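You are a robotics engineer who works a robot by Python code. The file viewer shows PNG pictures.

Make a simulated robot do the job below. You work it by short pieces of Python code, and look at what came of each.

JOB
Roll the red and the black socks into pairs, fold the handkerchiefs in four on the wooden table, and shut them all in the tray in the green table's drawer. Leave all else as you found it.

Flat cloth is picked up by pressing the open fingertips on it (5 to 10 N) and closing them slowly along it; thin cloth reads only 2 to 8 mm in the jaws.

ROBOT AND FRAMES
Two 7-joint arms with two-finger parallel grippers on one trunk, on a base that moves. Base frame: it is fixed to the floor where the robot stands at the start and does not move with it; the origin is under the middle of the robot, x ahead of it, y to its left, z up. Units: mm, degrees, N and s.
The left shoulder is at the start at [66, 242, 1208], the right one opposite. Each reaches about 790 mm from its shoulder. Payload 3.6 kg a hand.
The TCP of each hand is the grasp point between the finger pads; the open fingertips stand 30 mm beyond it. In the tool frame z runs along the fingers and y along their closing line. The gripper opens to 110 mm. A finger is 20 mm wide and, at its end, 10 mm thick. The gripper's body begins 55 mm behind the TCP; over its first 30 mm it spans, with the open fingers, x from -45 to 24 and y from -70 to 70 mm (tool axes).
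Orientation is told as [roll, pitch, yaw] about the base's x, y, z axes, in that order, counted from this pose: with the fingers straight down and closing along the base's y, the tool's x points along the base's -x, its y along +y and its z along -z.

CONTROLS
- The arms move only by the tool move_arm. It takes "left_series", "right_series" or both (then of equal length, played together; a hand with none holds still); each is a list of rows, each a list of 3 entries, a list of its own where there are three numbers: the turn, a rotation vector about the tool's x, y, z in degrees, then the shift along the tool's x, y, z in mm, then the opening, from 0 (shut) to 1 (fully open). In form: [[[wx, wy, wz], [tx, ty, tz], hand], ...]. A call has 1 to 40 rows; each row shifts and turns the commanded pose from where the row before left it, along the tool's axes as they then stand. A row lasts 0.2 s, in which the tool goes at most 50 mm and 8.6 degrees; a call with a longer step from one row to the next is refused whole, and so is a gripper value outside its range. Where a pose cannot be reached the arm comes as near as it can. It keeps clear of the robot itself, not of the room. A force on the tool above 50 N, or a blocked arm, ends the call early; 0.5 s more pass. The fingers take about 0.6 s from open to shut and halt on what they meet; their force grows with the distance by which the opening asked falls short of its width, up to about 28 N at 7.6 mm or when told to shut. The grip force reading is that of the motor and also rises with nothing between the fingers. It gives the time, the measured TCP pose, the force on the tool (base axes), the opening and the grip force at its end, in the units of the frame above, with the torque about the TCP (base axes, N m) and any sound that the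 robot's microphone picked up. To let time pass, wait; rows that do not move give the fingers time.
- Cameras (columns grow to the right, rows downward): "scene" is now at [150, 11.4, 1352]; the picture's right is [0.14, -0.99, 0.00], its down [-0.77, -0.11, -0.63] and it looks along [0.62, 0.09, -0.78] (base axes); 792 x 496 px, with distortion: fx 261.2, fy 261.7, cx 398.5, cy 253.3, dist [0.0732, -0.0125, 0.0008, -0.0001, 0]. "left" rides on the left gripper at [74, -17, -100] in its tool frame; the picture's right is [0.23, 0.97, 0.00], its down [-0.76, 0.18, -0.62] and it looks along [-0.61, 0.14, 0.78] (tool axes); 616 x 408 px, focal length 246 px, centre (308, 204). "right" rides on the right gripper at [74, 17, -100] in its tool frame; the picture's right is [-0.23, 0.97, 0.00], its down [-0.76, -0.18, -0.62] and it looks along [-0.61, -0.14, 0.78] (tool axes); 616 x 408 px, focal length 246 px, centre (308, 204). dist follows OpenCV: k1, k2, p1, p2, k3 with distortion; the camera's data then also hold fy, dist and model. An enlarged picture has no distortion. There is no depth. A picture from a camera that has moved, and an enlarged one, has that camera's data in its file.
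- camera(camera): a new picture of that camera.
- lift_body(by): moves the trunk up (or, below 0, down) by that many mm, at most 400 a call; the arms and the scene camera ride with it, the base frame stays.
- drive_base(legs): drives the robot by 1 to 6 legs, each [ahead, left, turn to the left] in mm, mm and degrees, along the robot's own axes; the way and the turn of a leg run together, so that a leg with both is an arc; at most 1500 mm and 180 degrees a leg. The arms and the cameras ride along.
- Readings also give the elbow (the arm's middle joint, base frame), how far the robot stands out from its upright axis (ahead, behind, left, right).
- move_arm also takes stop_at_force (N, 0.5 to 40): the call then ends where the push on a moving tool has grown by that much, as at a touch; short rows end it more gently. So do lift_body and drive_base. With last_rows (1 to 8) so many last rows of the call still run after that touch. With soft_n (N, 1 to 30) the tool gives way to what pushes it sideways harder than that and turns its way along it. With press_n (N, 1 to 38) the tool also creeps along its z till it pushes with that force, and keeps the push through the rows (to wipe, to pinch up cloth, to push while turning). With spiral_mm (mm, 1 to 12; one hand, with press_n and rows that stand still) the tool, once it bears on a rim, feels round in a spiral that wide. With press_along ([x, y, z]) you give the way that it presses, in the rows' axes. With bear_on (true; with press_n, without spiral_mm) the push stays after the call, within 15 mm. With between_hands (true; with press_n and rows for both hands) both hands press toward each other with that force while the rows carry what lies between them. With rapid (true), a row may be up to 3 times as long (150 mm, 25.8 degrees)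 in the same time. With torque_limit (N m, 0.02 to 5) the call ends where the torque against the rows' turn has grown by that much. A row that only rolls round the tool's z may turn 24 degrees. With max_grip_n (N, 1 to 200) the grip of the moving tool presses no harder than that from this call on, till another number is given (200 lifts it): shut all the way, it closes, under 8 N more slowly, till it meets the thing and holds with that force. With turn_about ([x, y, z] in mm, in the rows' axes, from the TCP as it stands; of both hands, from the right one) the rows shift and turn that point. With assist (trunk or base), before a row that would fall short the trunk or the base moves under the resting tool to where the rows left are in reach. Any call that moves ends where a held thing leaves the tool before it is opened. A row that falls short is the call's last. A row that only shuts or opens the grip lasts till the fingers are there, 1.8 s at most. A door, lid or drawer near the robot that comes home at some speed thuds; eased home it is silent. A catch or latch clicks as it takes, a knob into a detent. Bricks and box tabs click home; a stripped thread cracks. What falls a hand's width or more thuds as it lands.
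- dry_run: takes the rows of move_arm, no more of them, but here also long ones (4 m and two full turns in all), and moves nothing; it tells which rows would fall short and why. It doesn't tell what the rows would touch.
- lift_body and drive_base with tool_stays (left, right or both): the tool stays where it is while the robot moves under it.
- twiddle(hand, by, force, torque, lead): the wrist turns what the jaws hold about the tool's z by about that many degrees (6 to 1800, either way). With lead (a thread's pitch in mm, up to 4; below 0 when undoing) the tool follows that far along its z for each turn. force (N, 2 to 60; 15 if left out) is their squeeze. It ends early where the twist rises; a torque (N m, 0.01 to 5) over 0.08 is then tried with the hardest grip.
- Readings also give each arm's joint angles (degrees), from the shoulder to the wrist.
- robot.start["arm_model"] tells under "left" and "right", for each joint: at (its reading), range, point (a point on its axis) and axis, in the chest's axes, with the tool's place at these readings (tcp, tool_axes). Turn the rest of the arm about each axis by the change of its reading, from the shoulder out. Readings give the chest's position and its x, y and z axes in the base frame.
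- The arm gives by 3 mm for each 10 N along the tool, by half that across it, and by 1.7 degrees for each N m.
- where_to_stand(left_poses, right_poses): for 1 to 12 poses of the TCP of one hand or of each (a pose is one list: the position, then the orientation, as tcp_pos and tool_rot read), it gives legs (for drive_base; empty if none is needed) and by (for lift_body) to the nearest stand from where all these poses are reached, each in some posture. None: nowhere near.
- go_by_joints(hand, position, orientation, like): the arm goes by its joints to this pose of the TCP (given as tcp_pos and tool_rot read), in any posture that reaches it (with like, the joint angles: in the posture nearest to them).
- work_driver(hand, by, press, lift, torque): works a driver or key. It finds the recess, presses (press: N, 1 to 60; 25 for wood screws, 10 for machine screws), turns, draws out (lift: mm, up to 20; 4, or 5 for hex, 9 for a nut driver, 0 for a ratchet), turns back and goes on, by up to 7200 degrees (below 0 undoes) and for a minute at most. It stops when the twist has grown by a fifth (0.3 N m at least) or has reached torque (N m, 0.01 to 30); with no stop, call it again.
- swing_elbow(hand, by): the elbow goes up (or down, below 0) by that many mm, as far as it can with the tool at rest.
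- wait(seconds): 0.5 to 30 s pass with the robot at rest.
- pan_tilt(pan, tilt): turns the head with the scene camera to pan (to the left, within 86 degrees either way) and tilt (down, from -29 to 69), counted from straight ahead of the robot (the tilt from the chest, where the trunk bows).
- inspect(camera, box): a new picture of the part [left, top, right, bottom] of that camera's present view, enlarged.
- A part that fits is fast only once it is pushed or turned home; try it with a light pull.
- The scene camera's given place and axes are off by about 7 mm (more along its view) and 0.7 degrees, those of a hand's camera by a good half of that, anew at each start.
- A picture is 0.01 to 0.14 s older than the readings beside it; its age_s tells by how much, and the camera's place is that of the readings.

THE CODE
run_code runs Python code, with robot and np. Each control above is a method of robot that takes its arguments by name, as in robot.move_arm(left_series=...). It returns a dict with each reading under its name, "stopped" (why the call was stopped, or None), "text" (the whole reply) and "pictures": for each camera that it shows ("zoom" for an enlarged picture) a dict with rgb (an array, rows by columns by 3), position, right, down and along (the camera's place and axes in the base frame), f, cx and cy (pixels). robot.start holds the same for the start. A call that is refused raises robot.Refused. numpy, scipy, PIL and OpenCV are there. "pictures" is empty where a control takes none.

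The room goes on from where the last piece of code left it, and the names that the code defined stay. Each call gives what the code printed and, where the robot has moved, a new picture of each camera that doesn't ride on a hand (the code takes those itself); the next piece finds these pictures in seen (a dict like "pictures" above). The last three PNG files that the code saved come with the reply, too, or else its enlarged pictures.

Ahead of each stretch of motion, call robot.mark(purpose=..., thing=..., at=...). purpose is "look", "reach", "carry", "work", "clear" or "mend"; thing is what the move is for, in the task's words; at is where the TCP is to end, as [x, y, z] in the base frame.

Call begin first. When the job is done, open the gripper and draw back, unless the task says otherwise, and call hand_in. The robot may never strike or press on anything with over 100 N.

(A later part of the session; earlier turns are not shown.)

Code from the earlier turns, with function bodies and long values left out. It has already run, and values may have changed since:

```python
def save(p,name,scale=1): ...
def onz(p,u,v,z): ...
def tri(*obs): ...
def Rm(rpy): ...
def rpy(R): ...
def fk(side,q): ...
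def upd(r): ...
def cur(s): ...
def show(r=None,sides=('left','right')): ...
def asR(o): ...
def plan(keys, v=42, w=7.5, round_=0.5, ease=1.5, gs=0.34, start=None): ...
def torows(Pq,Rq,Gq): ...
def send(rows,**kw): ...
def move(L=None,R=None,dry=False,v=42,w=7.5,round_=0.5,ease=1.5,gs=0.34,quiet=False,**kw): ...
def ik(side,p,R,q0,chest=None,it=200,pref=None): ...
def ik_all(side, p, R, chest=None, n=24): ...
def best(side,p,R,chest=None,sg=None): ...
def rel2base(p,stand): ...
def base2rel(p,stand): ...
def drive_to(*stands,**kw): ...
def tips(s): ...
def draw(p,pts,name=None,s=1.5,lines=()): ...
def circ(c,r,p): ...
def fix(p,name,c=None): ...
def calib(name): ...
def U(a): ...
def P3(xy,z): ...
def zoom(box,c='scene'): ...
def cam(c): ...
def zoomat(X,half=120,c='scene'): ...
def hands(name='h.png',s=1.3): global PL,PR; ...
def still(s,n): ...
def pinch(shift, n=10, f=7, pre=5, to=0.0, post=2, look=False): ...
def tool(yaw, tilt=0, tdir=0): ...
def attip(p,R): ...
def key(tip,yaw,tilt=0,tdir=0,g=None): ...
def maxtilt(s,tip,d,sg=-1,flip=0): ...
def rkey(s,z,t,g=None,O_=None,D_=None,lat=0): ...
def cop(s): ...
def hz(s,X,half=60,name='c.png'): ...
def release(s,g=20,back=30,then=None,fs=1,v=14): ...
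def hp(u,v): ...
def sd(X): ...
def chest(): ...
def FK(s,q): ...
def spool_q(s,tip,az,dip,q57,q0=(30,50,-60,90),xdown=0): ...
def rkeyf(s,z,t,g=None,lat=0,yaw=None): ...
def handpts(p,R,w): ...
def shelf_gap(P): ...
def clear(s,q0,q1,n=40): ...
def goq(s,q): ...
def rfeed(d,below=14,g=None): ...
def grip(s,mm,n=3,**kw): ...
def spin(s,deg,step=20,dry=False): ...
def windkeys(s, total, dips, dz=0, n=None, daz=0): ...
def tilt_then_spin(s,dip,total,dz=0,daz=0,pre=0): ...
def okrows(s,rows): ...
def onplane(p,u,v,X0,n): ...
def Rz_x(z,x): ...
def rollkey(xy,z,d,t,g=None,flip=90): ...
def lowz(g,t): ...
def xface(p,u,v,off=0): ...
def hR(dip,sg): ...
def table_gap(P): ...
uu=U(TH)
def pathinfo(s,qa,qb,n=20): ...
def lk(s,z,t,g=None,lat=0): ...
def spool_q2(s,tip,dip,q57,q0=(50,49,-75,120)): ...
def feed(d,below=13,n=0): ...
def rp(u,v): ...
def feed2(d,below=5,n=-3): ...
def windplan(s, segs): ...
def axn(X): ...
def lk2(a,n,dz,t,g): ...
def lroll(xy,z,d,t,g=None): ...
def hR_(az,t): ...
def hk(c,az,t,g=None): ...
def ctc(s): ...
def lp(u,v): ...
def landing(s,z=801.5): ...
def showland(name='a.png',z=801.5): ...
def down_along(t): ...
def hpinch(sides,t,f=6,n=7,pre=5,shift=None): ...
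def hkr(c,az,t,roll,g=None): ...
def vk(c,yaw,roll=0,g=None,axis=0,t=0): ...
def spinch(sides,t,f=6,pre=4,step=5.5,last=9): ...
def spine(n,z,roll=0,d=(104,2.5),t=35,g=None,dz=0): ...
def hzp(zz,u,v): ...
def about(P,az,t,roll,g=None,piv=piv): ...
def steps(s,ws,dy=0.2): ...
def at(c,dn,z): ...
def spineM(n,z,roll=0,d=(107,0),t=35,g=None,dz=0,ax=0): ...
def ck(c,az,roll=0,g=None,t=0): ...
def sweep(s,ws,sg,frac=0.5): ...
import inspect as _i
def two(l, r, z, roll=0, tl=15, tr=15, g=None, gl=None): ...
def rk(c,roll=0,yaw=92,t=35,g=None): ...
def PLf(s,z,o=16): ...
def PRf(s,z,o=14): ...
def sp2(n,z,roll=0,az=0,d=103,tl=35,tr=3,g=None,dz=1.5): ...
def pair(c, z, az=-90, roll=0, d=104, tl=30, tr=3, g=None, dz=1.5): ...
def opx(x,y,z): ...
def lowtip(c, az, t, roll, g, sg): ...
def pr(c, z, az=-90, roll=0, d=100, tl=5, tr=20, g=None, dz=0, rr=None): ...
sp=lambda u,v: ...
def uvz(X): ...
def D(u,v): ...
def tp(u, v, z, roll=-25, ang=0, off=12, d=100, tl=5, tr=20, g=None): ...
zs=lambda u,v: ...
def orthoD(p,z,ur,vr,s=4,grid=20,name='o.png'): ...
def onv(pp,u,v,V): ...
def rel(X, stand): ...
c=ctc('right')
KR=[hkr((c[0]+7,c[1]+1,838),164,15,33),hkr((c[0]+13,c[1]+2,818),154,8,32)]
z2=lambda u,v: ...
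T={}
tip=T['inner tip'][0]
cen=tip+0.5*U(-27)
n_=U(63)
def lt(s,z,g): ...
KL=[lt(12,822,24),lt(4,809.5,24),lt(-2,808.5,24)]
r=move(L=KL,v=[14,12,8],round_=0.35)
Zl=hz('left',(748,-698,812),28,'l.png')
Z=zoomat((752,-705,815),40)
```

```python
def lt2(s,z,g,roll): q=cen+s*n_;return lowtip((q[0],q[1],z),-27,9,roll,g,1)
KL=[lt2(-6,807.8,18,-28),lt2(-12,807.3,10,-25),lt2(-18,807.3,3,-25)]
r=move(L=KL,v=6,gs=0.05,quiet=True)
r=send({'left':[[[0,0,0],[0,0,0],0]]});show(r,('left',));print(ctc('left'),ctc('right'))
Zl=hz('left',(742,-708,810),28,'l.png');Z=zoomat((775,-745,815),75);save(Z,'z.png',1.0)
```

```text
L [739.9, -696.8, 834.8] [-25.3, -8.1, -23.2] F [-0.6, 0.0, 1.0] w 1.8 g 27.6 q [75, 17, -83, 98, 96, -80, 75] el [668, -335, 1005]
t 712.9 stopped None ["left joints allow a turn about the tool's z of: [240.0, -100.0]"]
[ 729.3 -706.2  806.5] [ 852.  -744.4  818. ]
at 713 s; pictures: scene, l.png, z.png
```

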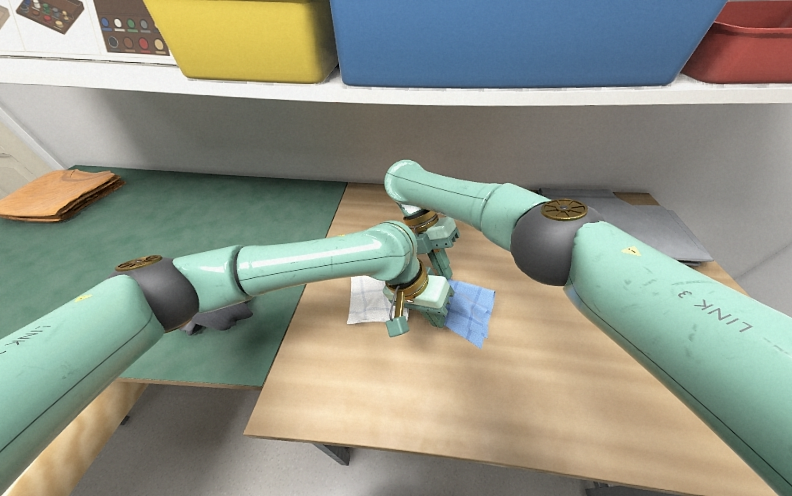

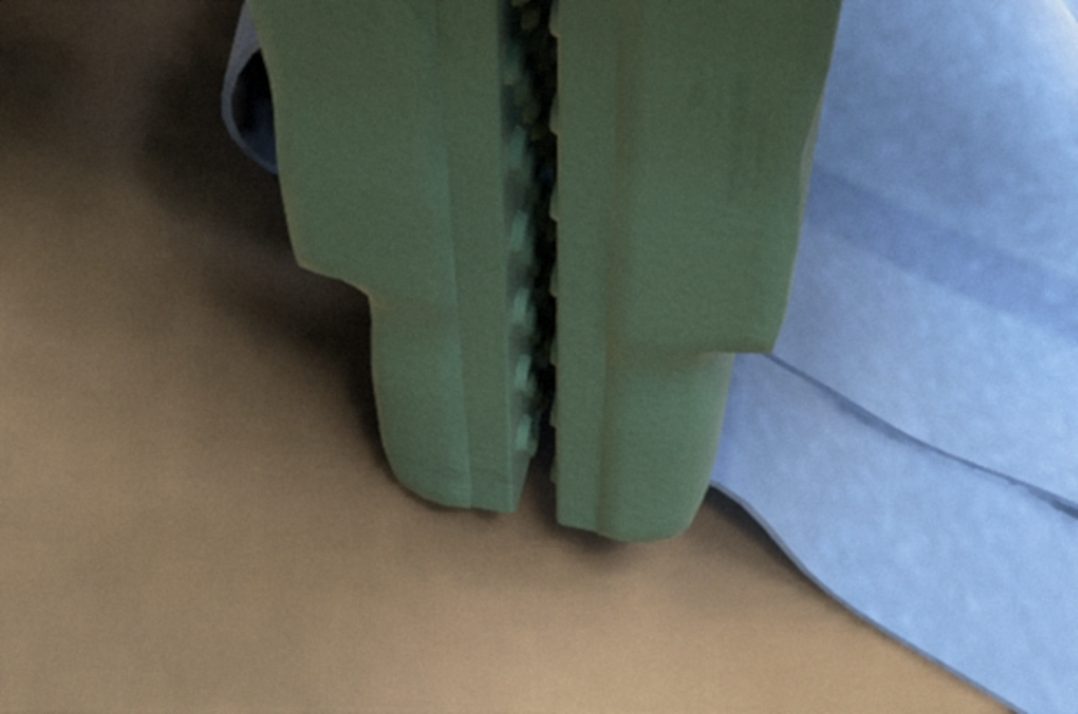

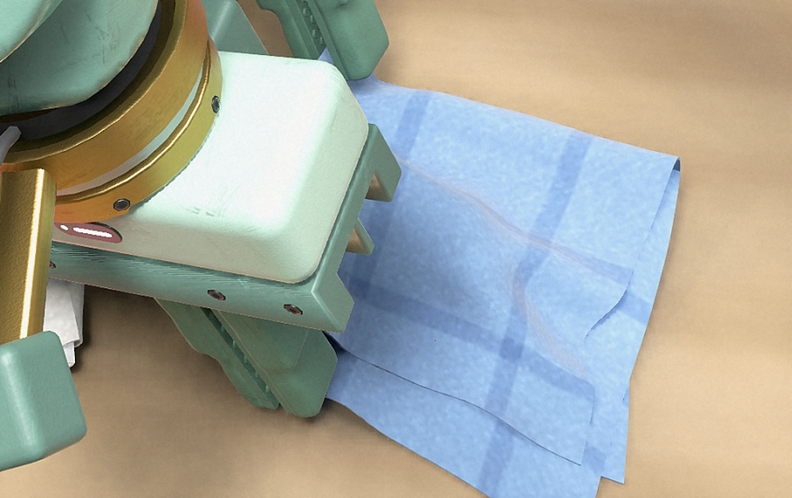

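```python
show()
```

```text
L [739.9, -696.8, 834.8] [-25.3, -8.1, -23.2] F [-0.6, 0.0, 1.0] w 1.8 g 27.6 q [75, 17, -83, 98, 96, -80, 75] el [668, -335, 1005]
R [854.0, -727.0, 844.3] [32.4, -6.7, 149.9] F [0.8, 0.1, 0.1] w 2.5 g 28.0 q [90, -8, -102, 32, 141, -138, -58] el [690, -808, 1075]
t 712.9 stopped None ["left joints allow a turn about the tool's z of: [240.0, -100.0]"]
at 713 s; pictures: none, as the robot has not moved
```

```python
S=cam('scene');save(S,'s.png',1.6);hands()
print(ctc('left'),ctc('right'))
```

```text
[ 729.3 -706.2  806.5] [ 852.  -744.4  818. ]
at 713 s; pictures: s.png, h.png
```

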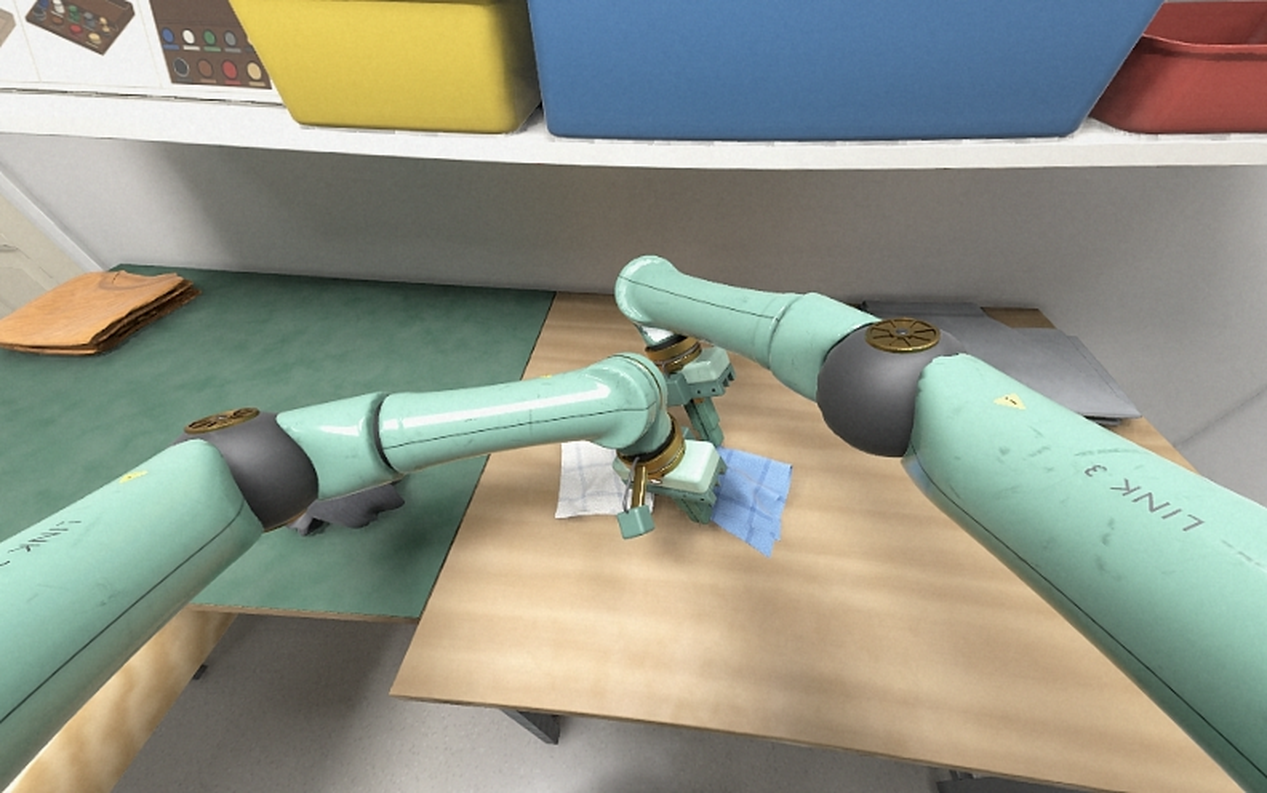

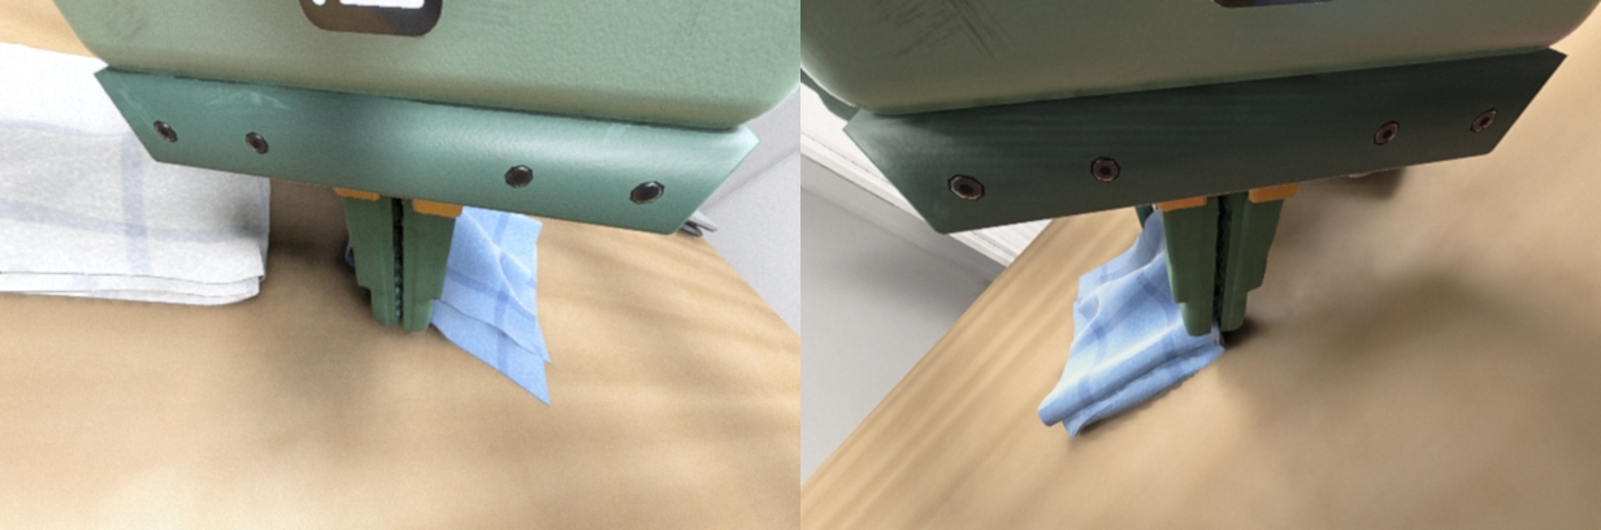

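```python
K=[(hkr((733,-700,838),-25,9,-25),hkr((851,-743,845),154,8,30)),
   pr((775,-735,895),895,-24,-22,126,9,8,rr=-26) if False else pr((775,-735),895,-24,-22,126,9,8,rr=-26),
   pr((742,-740),955,-32,-16,126,8,10,rr=-18)]
Lk=[k[0] for k in K];Rk=[k[1] for k in K]
r=move(L=Lk,R=Rk,dry=True,v=22)
for k in K:
    print([round(float(shelf_gap(handpts(h[0],h[1],10)).min())) for h in k],[round(float(shelf_gap((h[0]-190*h[1][:,2])[None])[0]-55)) for h in k])
if 'every row is in reach' in r['text']:
    robot.mark(purpose='carry',thing='blue handkerchief',at=[float(x) for x in Lk[-1][0]])
    move(L=Lk,R=Rk,v=22)
    hands()
```

```text
10 rows: every row is in reach
[225, 152] [164, 46]
[203, 118] [164, 9]
[180, 72] [185, 25]
L [697.5, -702.7, 984.2] [-16.1, -7.7, -30.0] F [-0.2, -0.3, -0.6] w 1.8 g 28.4 q [98, 12, -82, 109, 119, -96, 94] el [702, -358, 1125]
R [796.9, -763.7, 984.8] [18.4, -9.7, 144.6] F [0.8, 0.0, 0.3] w 2.5 g 27.9 q [110, 22, -98, 83, 157, -130, -37] el [690, -969, 1178]
t 715.4 stopped None ["left joints allow a turn about the tool's z of: [300.0, -130.0]", "right joints allow a turn about the tool's z of: [230.0, -150.0]"]
at 716 s; pictures: scene, h.png
```

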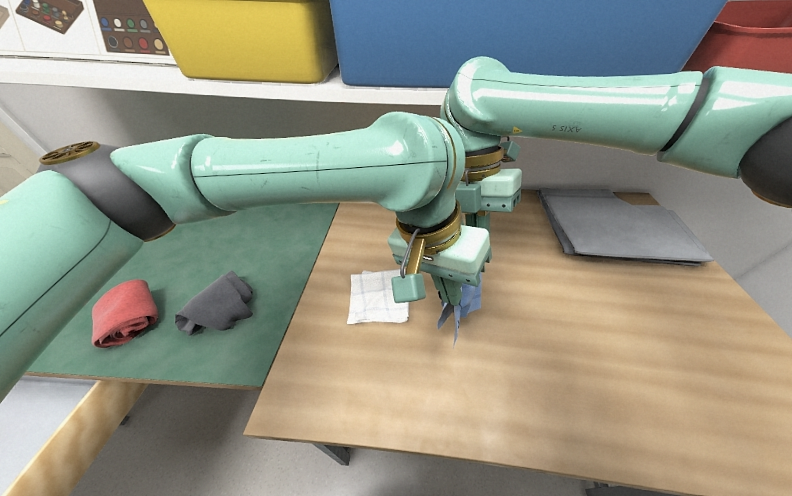

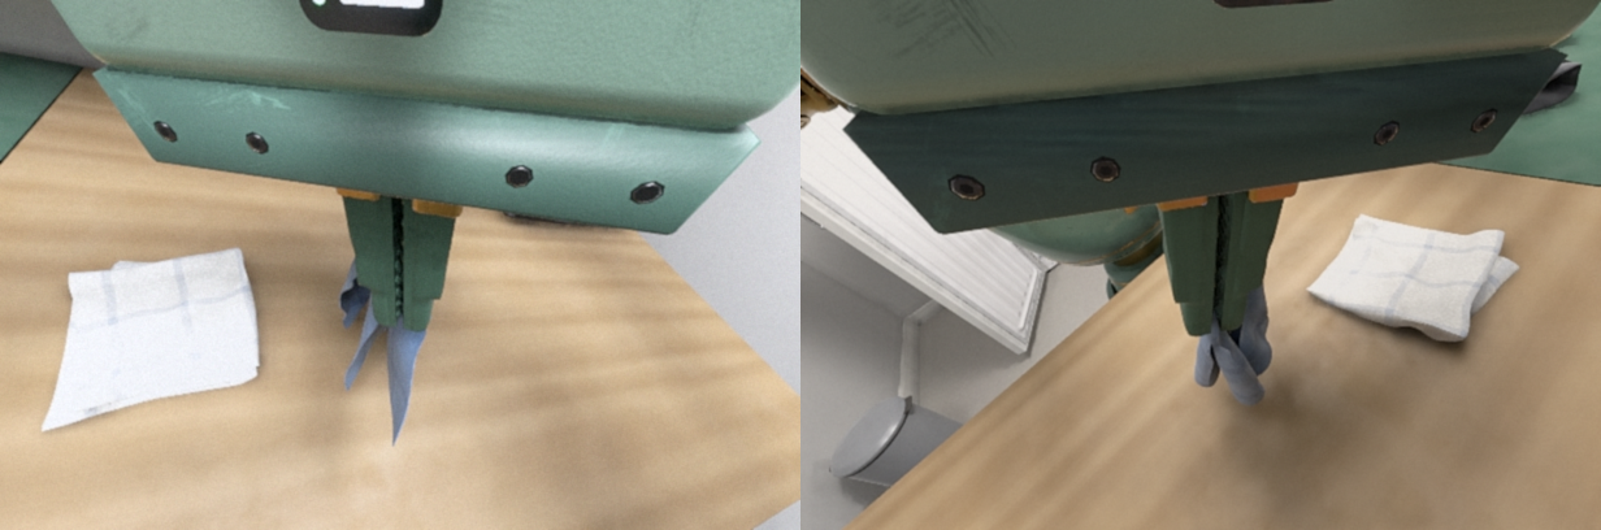

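```python
K=[pr((722,-705),970,-60,-14,125,6,15,rr=-15),pr((700,-650),985,-90,-12,125,5,20)]
Lk=[k[0] for k in K];Rk=[k[1] for k in K]
r=move(L=Lk,R=Rk,dry=True,v=30,w=6)
if 'every row is in reach' in r['text']:
    robot.mark(purpose='carry',thing='blue handkerchief',at=[float(x) for x in Lk[-1][0]])
    move(L=Lk,R=Rk,v=30,w=6)
    hands()
    z=zoomat((700,-650,920),110);save(z,'z.png',1.4)
```

```text
12 rows: every row is in reach
L [706.8, -594.9, 1015.5] [-12.2, -4.7, -88.8] F [-0.3, 0.0, -0.6] w 1.8 g 28.1 q [99, 23, -75, 107, 148, -124, 41] el [690, -303, 1132]
R [706.9, -712.8, 1015.9] [12.7, -19.5, 85.8] F [0.6, -0.2, 0.1] w 2.5 g 27.6 q [114, 38, -95, 116, 142, -86, 11] el [649, -1051, 1193]
t 718.8 stopped None ["left joints allow a turn about the tool's z of: [240.0, -180.0]", "right joints allow a turn about the tool's z of: [190.0, -240.0]"]
at 720 s; pictures: scene, h.png, z.png
```

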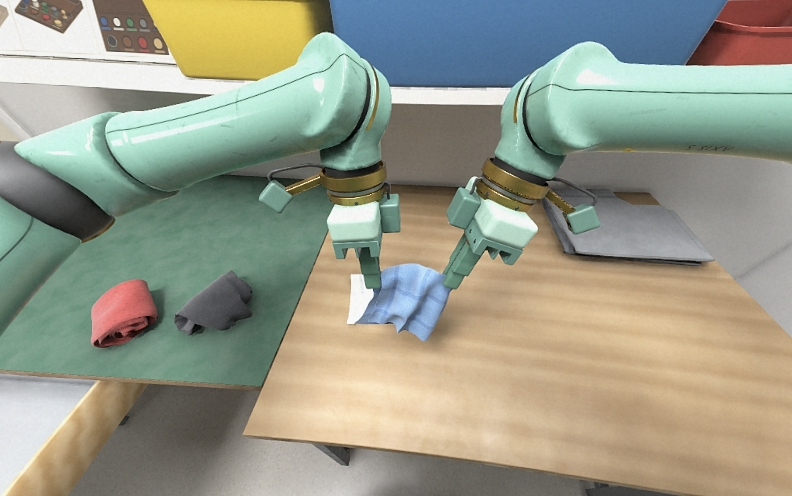

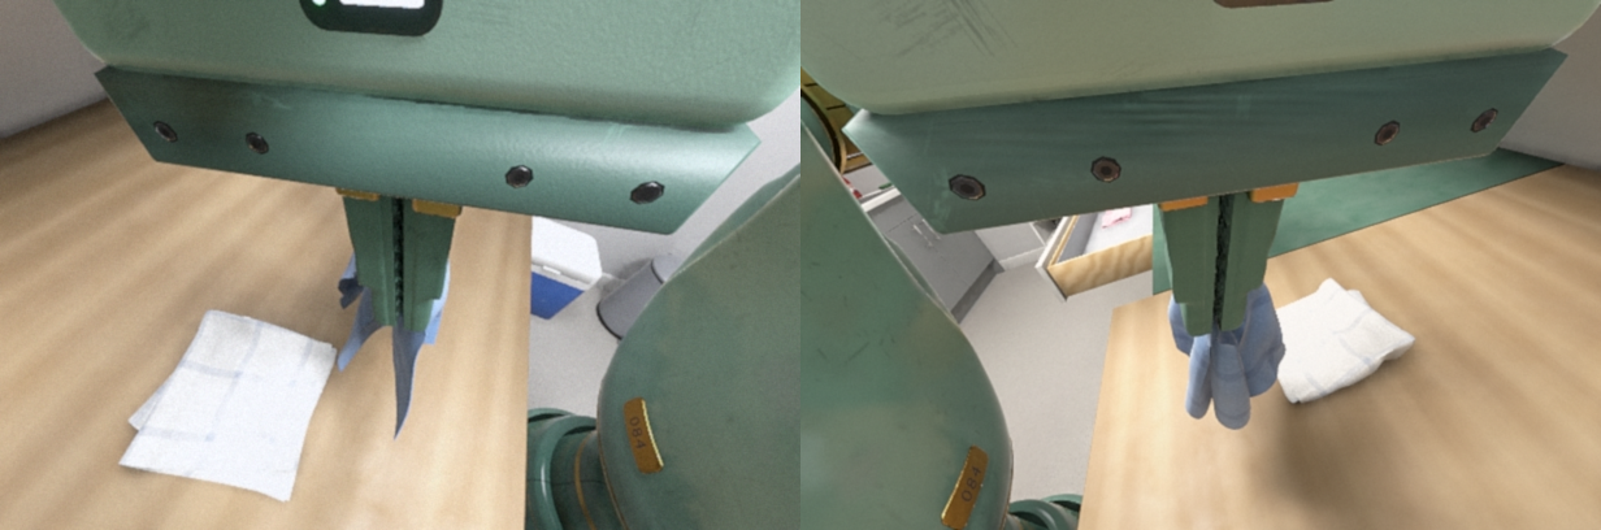

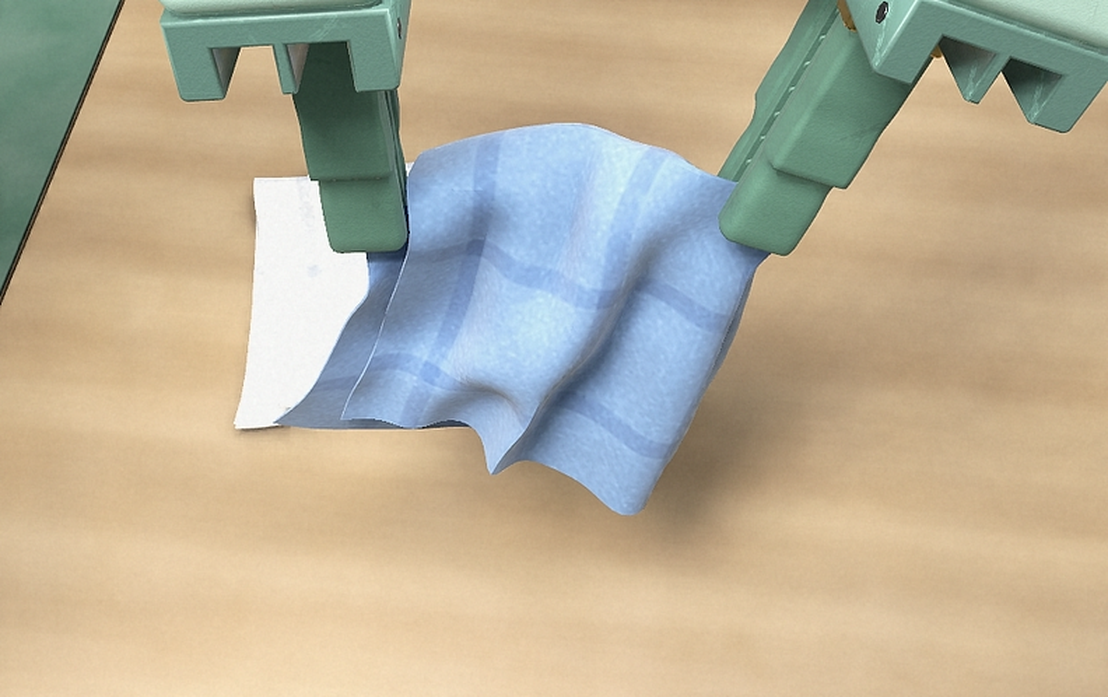

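```python
SB=(*D(42,208),-4.3);print(SB)
robot.mark(purpose='carry',thing='blue handkerchief',at=[float(x) for x in (*D(440,260),1015)])
r=drive_to((222,-460,0),(100,-200,-2),SB)
print(uvz(ctc('left')),uvz(ctc('right')))
```

```text
(np.float64(57.47735078793103), np.float64(204.2654012465183), -4.3)
L [464.3, 219.4, 1015.0] [-11.8, -5.1, -92.9] F [-0.1, 0.0, -0.8] w 1.8 g 27.8 q [99, 23, -75, 108, 147, -124, 41] el [469, 513, 1130]
R [455.6, 101.5, 1015.5] [12.7, -19.5, 81.6] F [0.8, -0.1, 0.3] w 2.5 g 28.0 q [114, 38, -95, 116, 142, -86, 11] el [374, -232, 1192]
t 726.4 stopped None []
[56.1, 205.3, -4.4] [128.5, 199.3, 1139.2]
[440.2 260.8 984.9] [440.2 136.2 984.6]
at 726 s; pictures: scene
```

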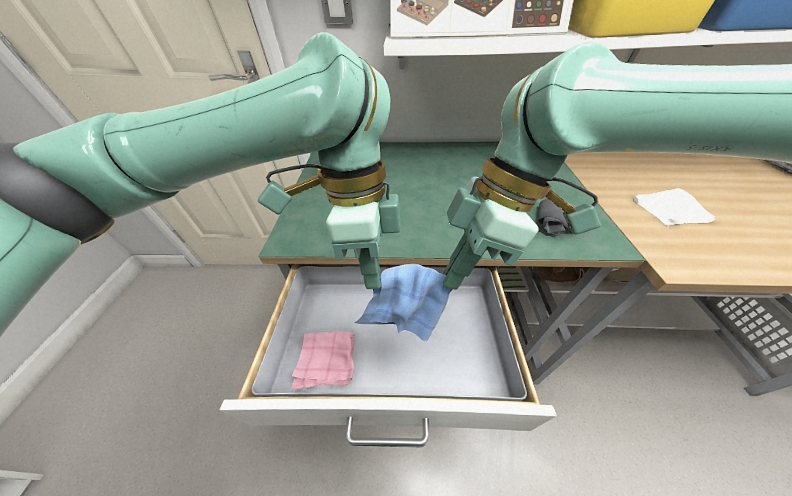

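```python
S=cam('scene')
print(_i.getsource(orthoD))
z=zoomat((*D(400,235),700),260)
orthoD(z,664,(280,700),(-60,540),name='o.png') if 'name' in _i.signature(orthoD).parameters else None
z2=zoomat((*D(440,198),920),110);save(z2,'z.png',1.4)
for px in [(345,419),(428,419),(350,442),(424,443)]:
    print(px,uvz(onz(S,px,722)))
for px in [(222,402),(553,406)]:
    print(px,uvz(onz(S,px,768)))
hands()
```

```text
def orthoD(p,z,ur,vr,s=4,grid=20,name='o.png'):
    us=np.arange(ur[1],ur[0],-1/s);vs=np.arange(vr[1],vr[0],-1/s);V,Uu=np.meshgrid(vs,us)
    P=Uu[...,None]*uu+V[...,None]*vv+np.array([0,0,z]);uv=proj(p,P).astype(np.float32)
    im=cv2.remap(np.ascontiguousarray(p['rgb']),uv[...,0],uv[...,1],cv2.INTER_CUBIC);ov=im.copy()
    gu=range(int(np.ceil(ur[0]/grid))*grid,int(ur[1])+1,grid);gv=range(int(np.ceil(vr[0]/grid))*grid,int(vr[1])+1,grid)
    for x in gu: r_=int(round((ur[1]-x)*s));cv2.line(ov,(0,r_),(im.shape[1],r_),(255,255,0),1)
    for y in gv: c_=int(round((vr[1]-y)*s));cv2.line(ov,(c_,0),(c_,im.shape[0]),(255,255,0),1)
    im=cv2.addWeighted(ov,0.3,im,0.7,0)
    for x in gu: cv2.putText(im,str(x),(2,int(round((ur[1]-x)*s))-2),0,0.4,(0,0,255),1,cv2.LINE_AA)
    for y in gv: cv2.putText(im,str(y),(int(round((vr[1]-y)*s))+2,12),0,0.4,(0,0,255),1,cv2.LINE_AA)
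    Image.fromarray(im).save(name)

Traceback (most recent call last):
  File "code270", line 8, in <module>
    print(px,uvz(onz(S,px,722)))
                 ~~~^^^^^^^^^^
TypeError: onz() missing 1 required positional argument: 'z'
at 727 s; pictures: z.png
```

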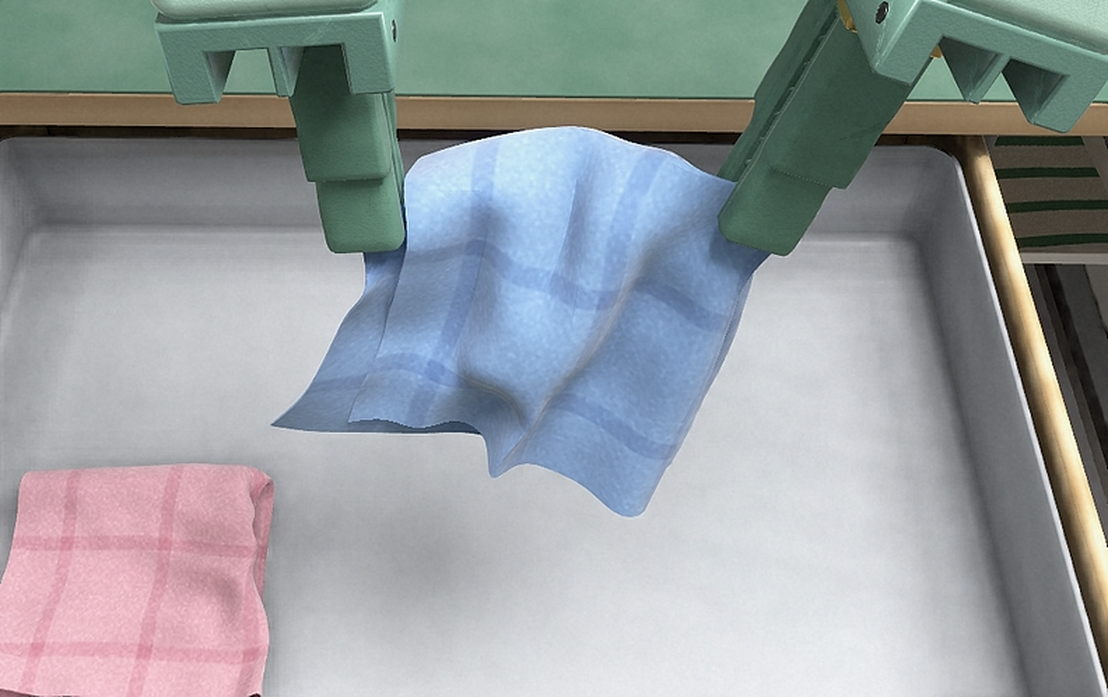

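```python
for px in [(345,419),(428,419),(350,442),(424,443)]:
    print(px,uvz(onz(S,*px,722)))
for px in [(222,402),(553,406)]:
    print(px,uvz(onz(S,*px,768)))
def onu(p,c,r,u):
    a=onz(p,c,r,0.);o=p['position'];d=a-o;t=(u-o@uu)/(d@uu);return o+t*d
for nm,px in dict(bl=(273,426),bl2=(350,421),mid=(495,476),br=(635,517),arch=(570,127),tl=(412,170),tr=(735,182)).items():
    print(nm,uvz(onu(z2,px[0]/1.4,px[1]/1.4,440)))
orthoD(z,664,(280,700),(-60,540),s=2,grid=50)
hands()
```

```text
(345, 419) [331.6 314.5 722. ]
(428, 419) [332.9 163.4 722. ]
(350, 442) [298.9 300.5 722. ]
(424, 443) [298.7 172.8 722. ]
(222, 402) [350. 521. 768.]
(553, 406) [348.9 -45.7 768. ]
bl [440.  293.  870.7]
bl2 [440.  266.4 874.6]
mid [440.  217.5 834.6]
br [440.  164.8 801.5]
arch [ 440.   197.6 1029.1]
tl [ 440.   238.4 1011.3]
tr [ 440.   153.2 1007. ]
at 727 s; pictures: o.png, h.png
```

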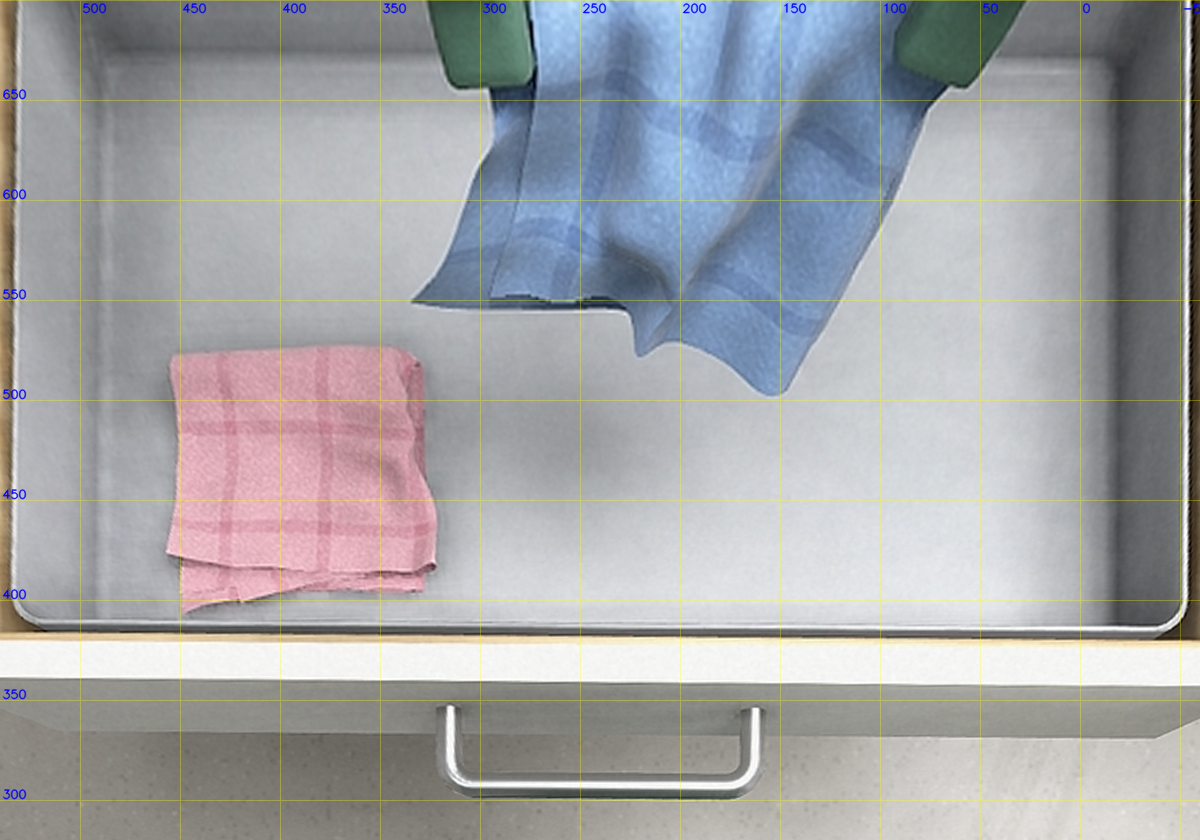

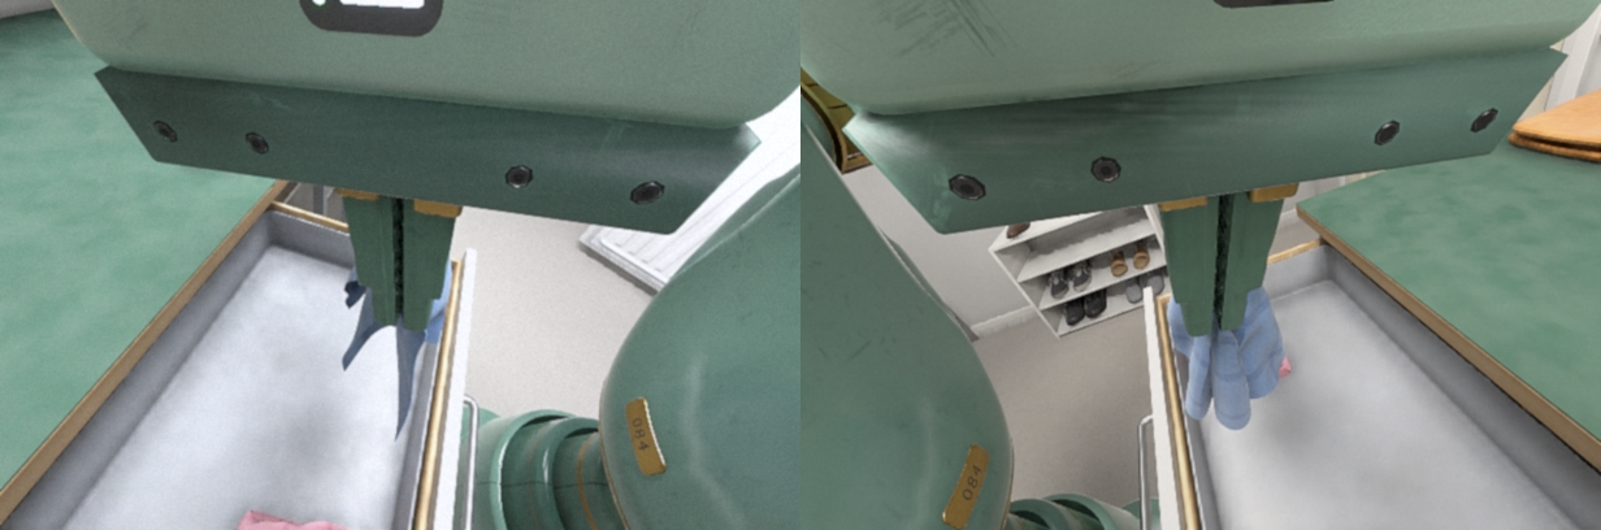

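```python
V0=228
def tb(u,z,roll=-25,ang=0,g=None,v=None,off=18,d=124): return tp(u,V0 if v is None else v,z,roll,ang,off=off,d=d,tl=9,tr=8,g=g)
K=[tb(345,975,-14,90,v=212),tb(303,925,-22,90),tb(305,860,-25,90)]
Lk=[k[0] for k in K];Rk=[k[1] for k in K]
r=move(L=Lk,R=Rk,dry=True,v=28)
K2=[tb(345,830,-25,75),tb(385,800,-25,45),tb(428,770,-25,20),tb(460,730,-25,10),tb(484,700,-25,0),tb(502,688,-25,0),tb(503,673,-24,0)]
r2=move(L=Lk+[k[0] for k in K2],R=Rk+[k[1] for k in K2],dry=True,v=30)
if 'every row is in reach' in r['text']:
    robot.mark(purpose='carry',thing='blue handkerchief',at=[float(x) for x in Lk[-1][0]])
    move(L=Lk,R=Rk,v=28)
    hands()
    z=zoomat((*D(310,V0),800),130);save(z,'z.png',1.4)
```

```text
10 rows: every row is in reach
19 rows: every row is in reach
L [338.3, 260.5, 879.1] [-25.3, -8.1, -90.5] F [-0.3, 0.1, -0.4] w 1.8 g 27.9 q [72, 34, -78, 129, 128, -111, 41] el [418, 570, 1005]
R [330.1, 147.3, 897.0] [25.2, -7.2, 82.2] F [0.9, -0.1, 0.4] w 2.5 g 28.4 q [104, 24, -107, 126, 129, -76, 27] el [419, -165, 1141]
t 729.1 stopped None ["left joints allow a turn about the tool's z of: [250.0, -200.0]", "right joints allow a turn about the tool's z of: [190.0, -250.0]"]
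at 729 s; pictures: scene, h.png, z.png
```

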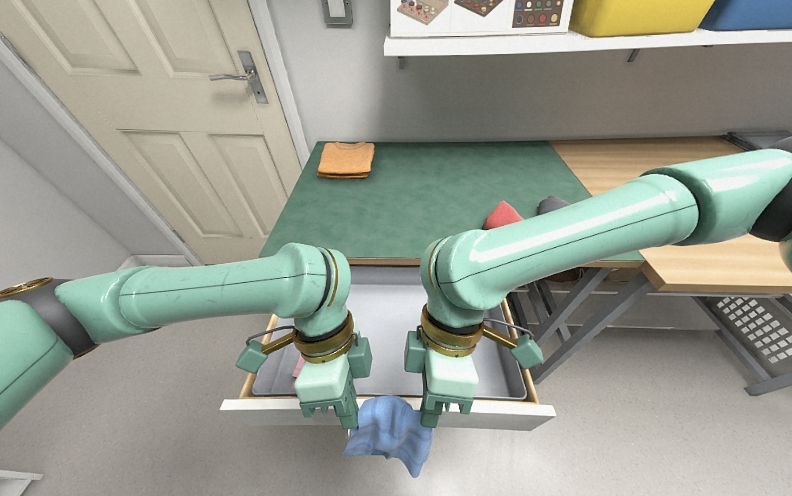

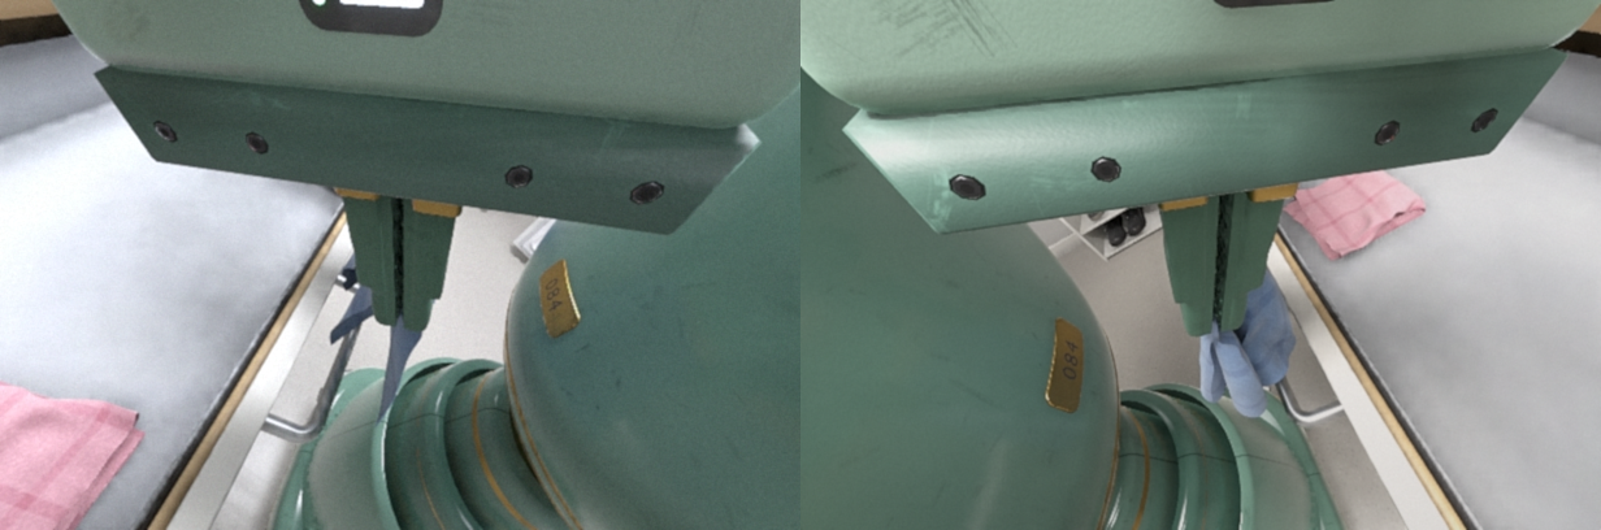

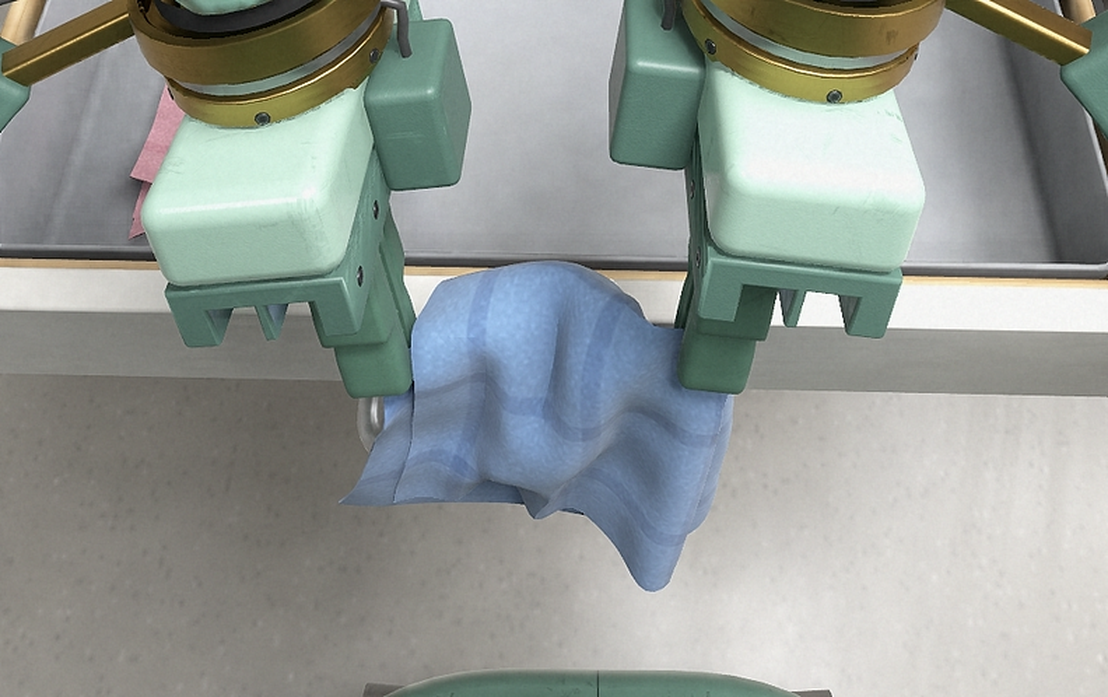

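```python
K=[tb(325,842,-25,85,d=130),tb(348,826,-25,75,d=134)]
Lk=[k[0] for k in K];Rk=[k[1] for k in K]
r=move(L=Lk,R=Rk,dry=True,v=14)
if 'every row is in reach' in r['text']:
    robot.mark(purpose='carry',thing='blue handkerchief',at=[float(x) for x in Lk[-1][0]])
    move(L=Lk,R=Rk,v=14)
    hands()
    z=zoomat((*D(340,V0),790),120);save(z,'z.png',1.4)
```

```text
6 rows: every row is in reach
L [380.1, 262.0, 845.4] [-25.3, -8.2, -90.4] F [-0.2, -0.4, -0.7] w 1.8 g 28.7 q [68, 33, -77, 119, 126, -112, 31] el [411, 570, 992]
R [374.8, 138.9, 863.3] [25.1, -7.2, 82.2] F [0.8, 0.4, 0.2] w 2.5 g 27.8 q [99, 25, -108, 116, 129, -78, 18] el [417, -168, 1117]
t 731.1 stopped None ["left joints allow a turn about the tool's z of: [230.0, -200.0]", "right joints allow a turn about the tool's z of: [200.0, -240.0]"]
at 731 s; pictures: scene, h.png, z.png
```

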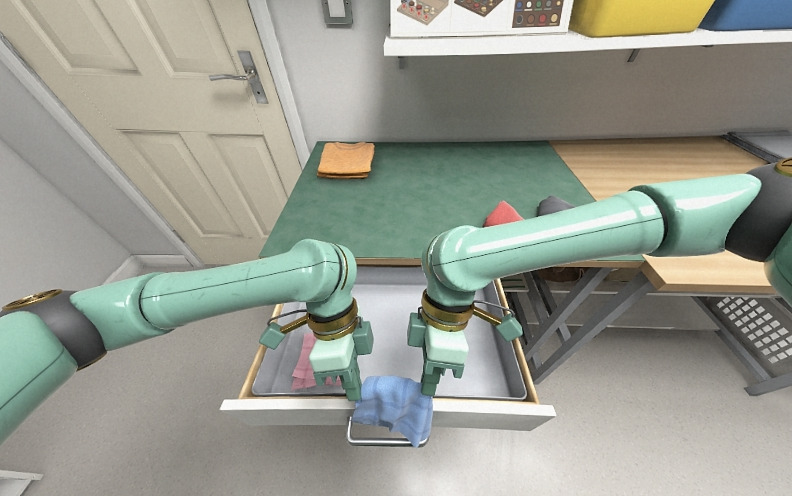

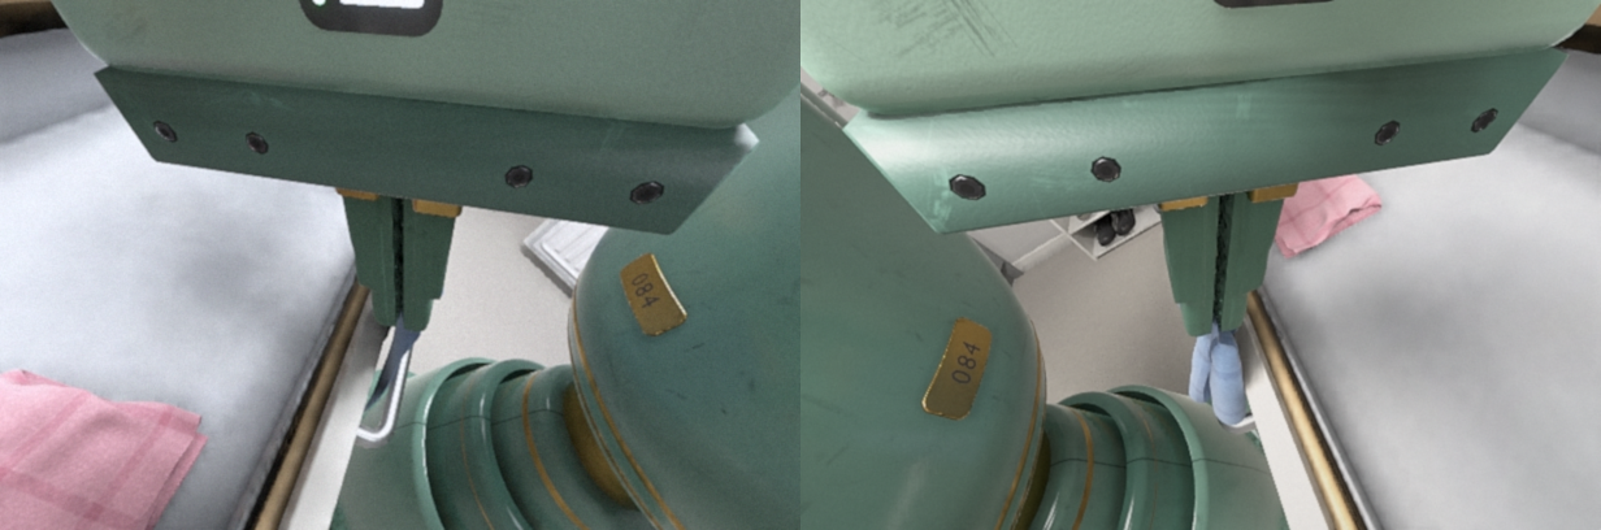

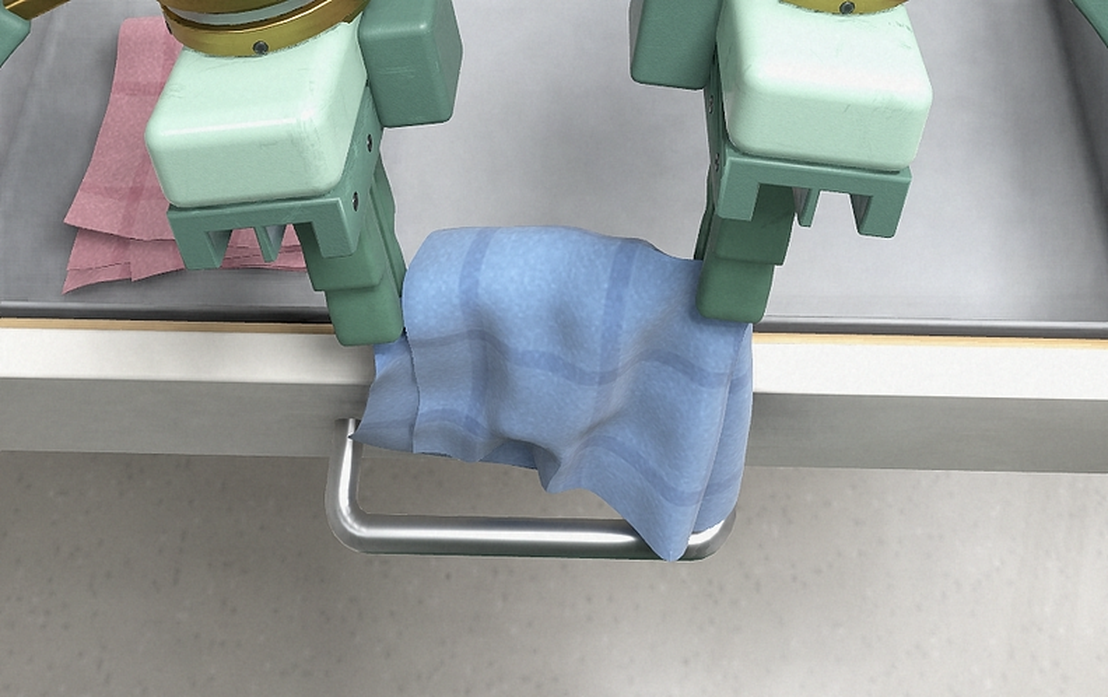

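```python
K=[tb(385,802,-25,50,d=133),tb(428,772,-25,25,d=133),tb(458,733,-25,15,d=133)]
Lk=[k[0] for k in K];Rk=[k[1] for k in K]
r=move(L=Lk,R=Rk,dry=True,v=18)
if 'every row is in reach' in r['text']:
    robot.mark(purpose='carry',thing='blue handkerchief',at=[float(x) for x in Lk[-1][0]])
    move(L=Lk,R=Rk,v=18)
    hands()
    z=zoomat((*D(420,V0),740),120);save(z,'z.png',1.4)
```

```text
11 rows: every row is in reach
L [482.3, 254.4, 759.3] [-25.3, -8.3, -90.3] F [-0.3, 0.1, -0.4] w 1.8 g 28.3 q [63, 24, -73, 87, 119, -114, 8] el [410, 522, 958]
R [490.4, 131.3, 763.3] [25.1, -7.1, 82.3] F [0.5, -0.1, 0.4] w 2.5 g 28.1 q [86, 16, -106, 79, 131, -86, -6] el [421, -123, 1048]
t 733.9 stopped None ["left joints allow a turn about the tool's z of: [200.0, -210.0]", "right joints allow a turn about the tool's z of: [200.0, -180.0]"]
at 734 s; pictures: scene, h.png, z.png
```

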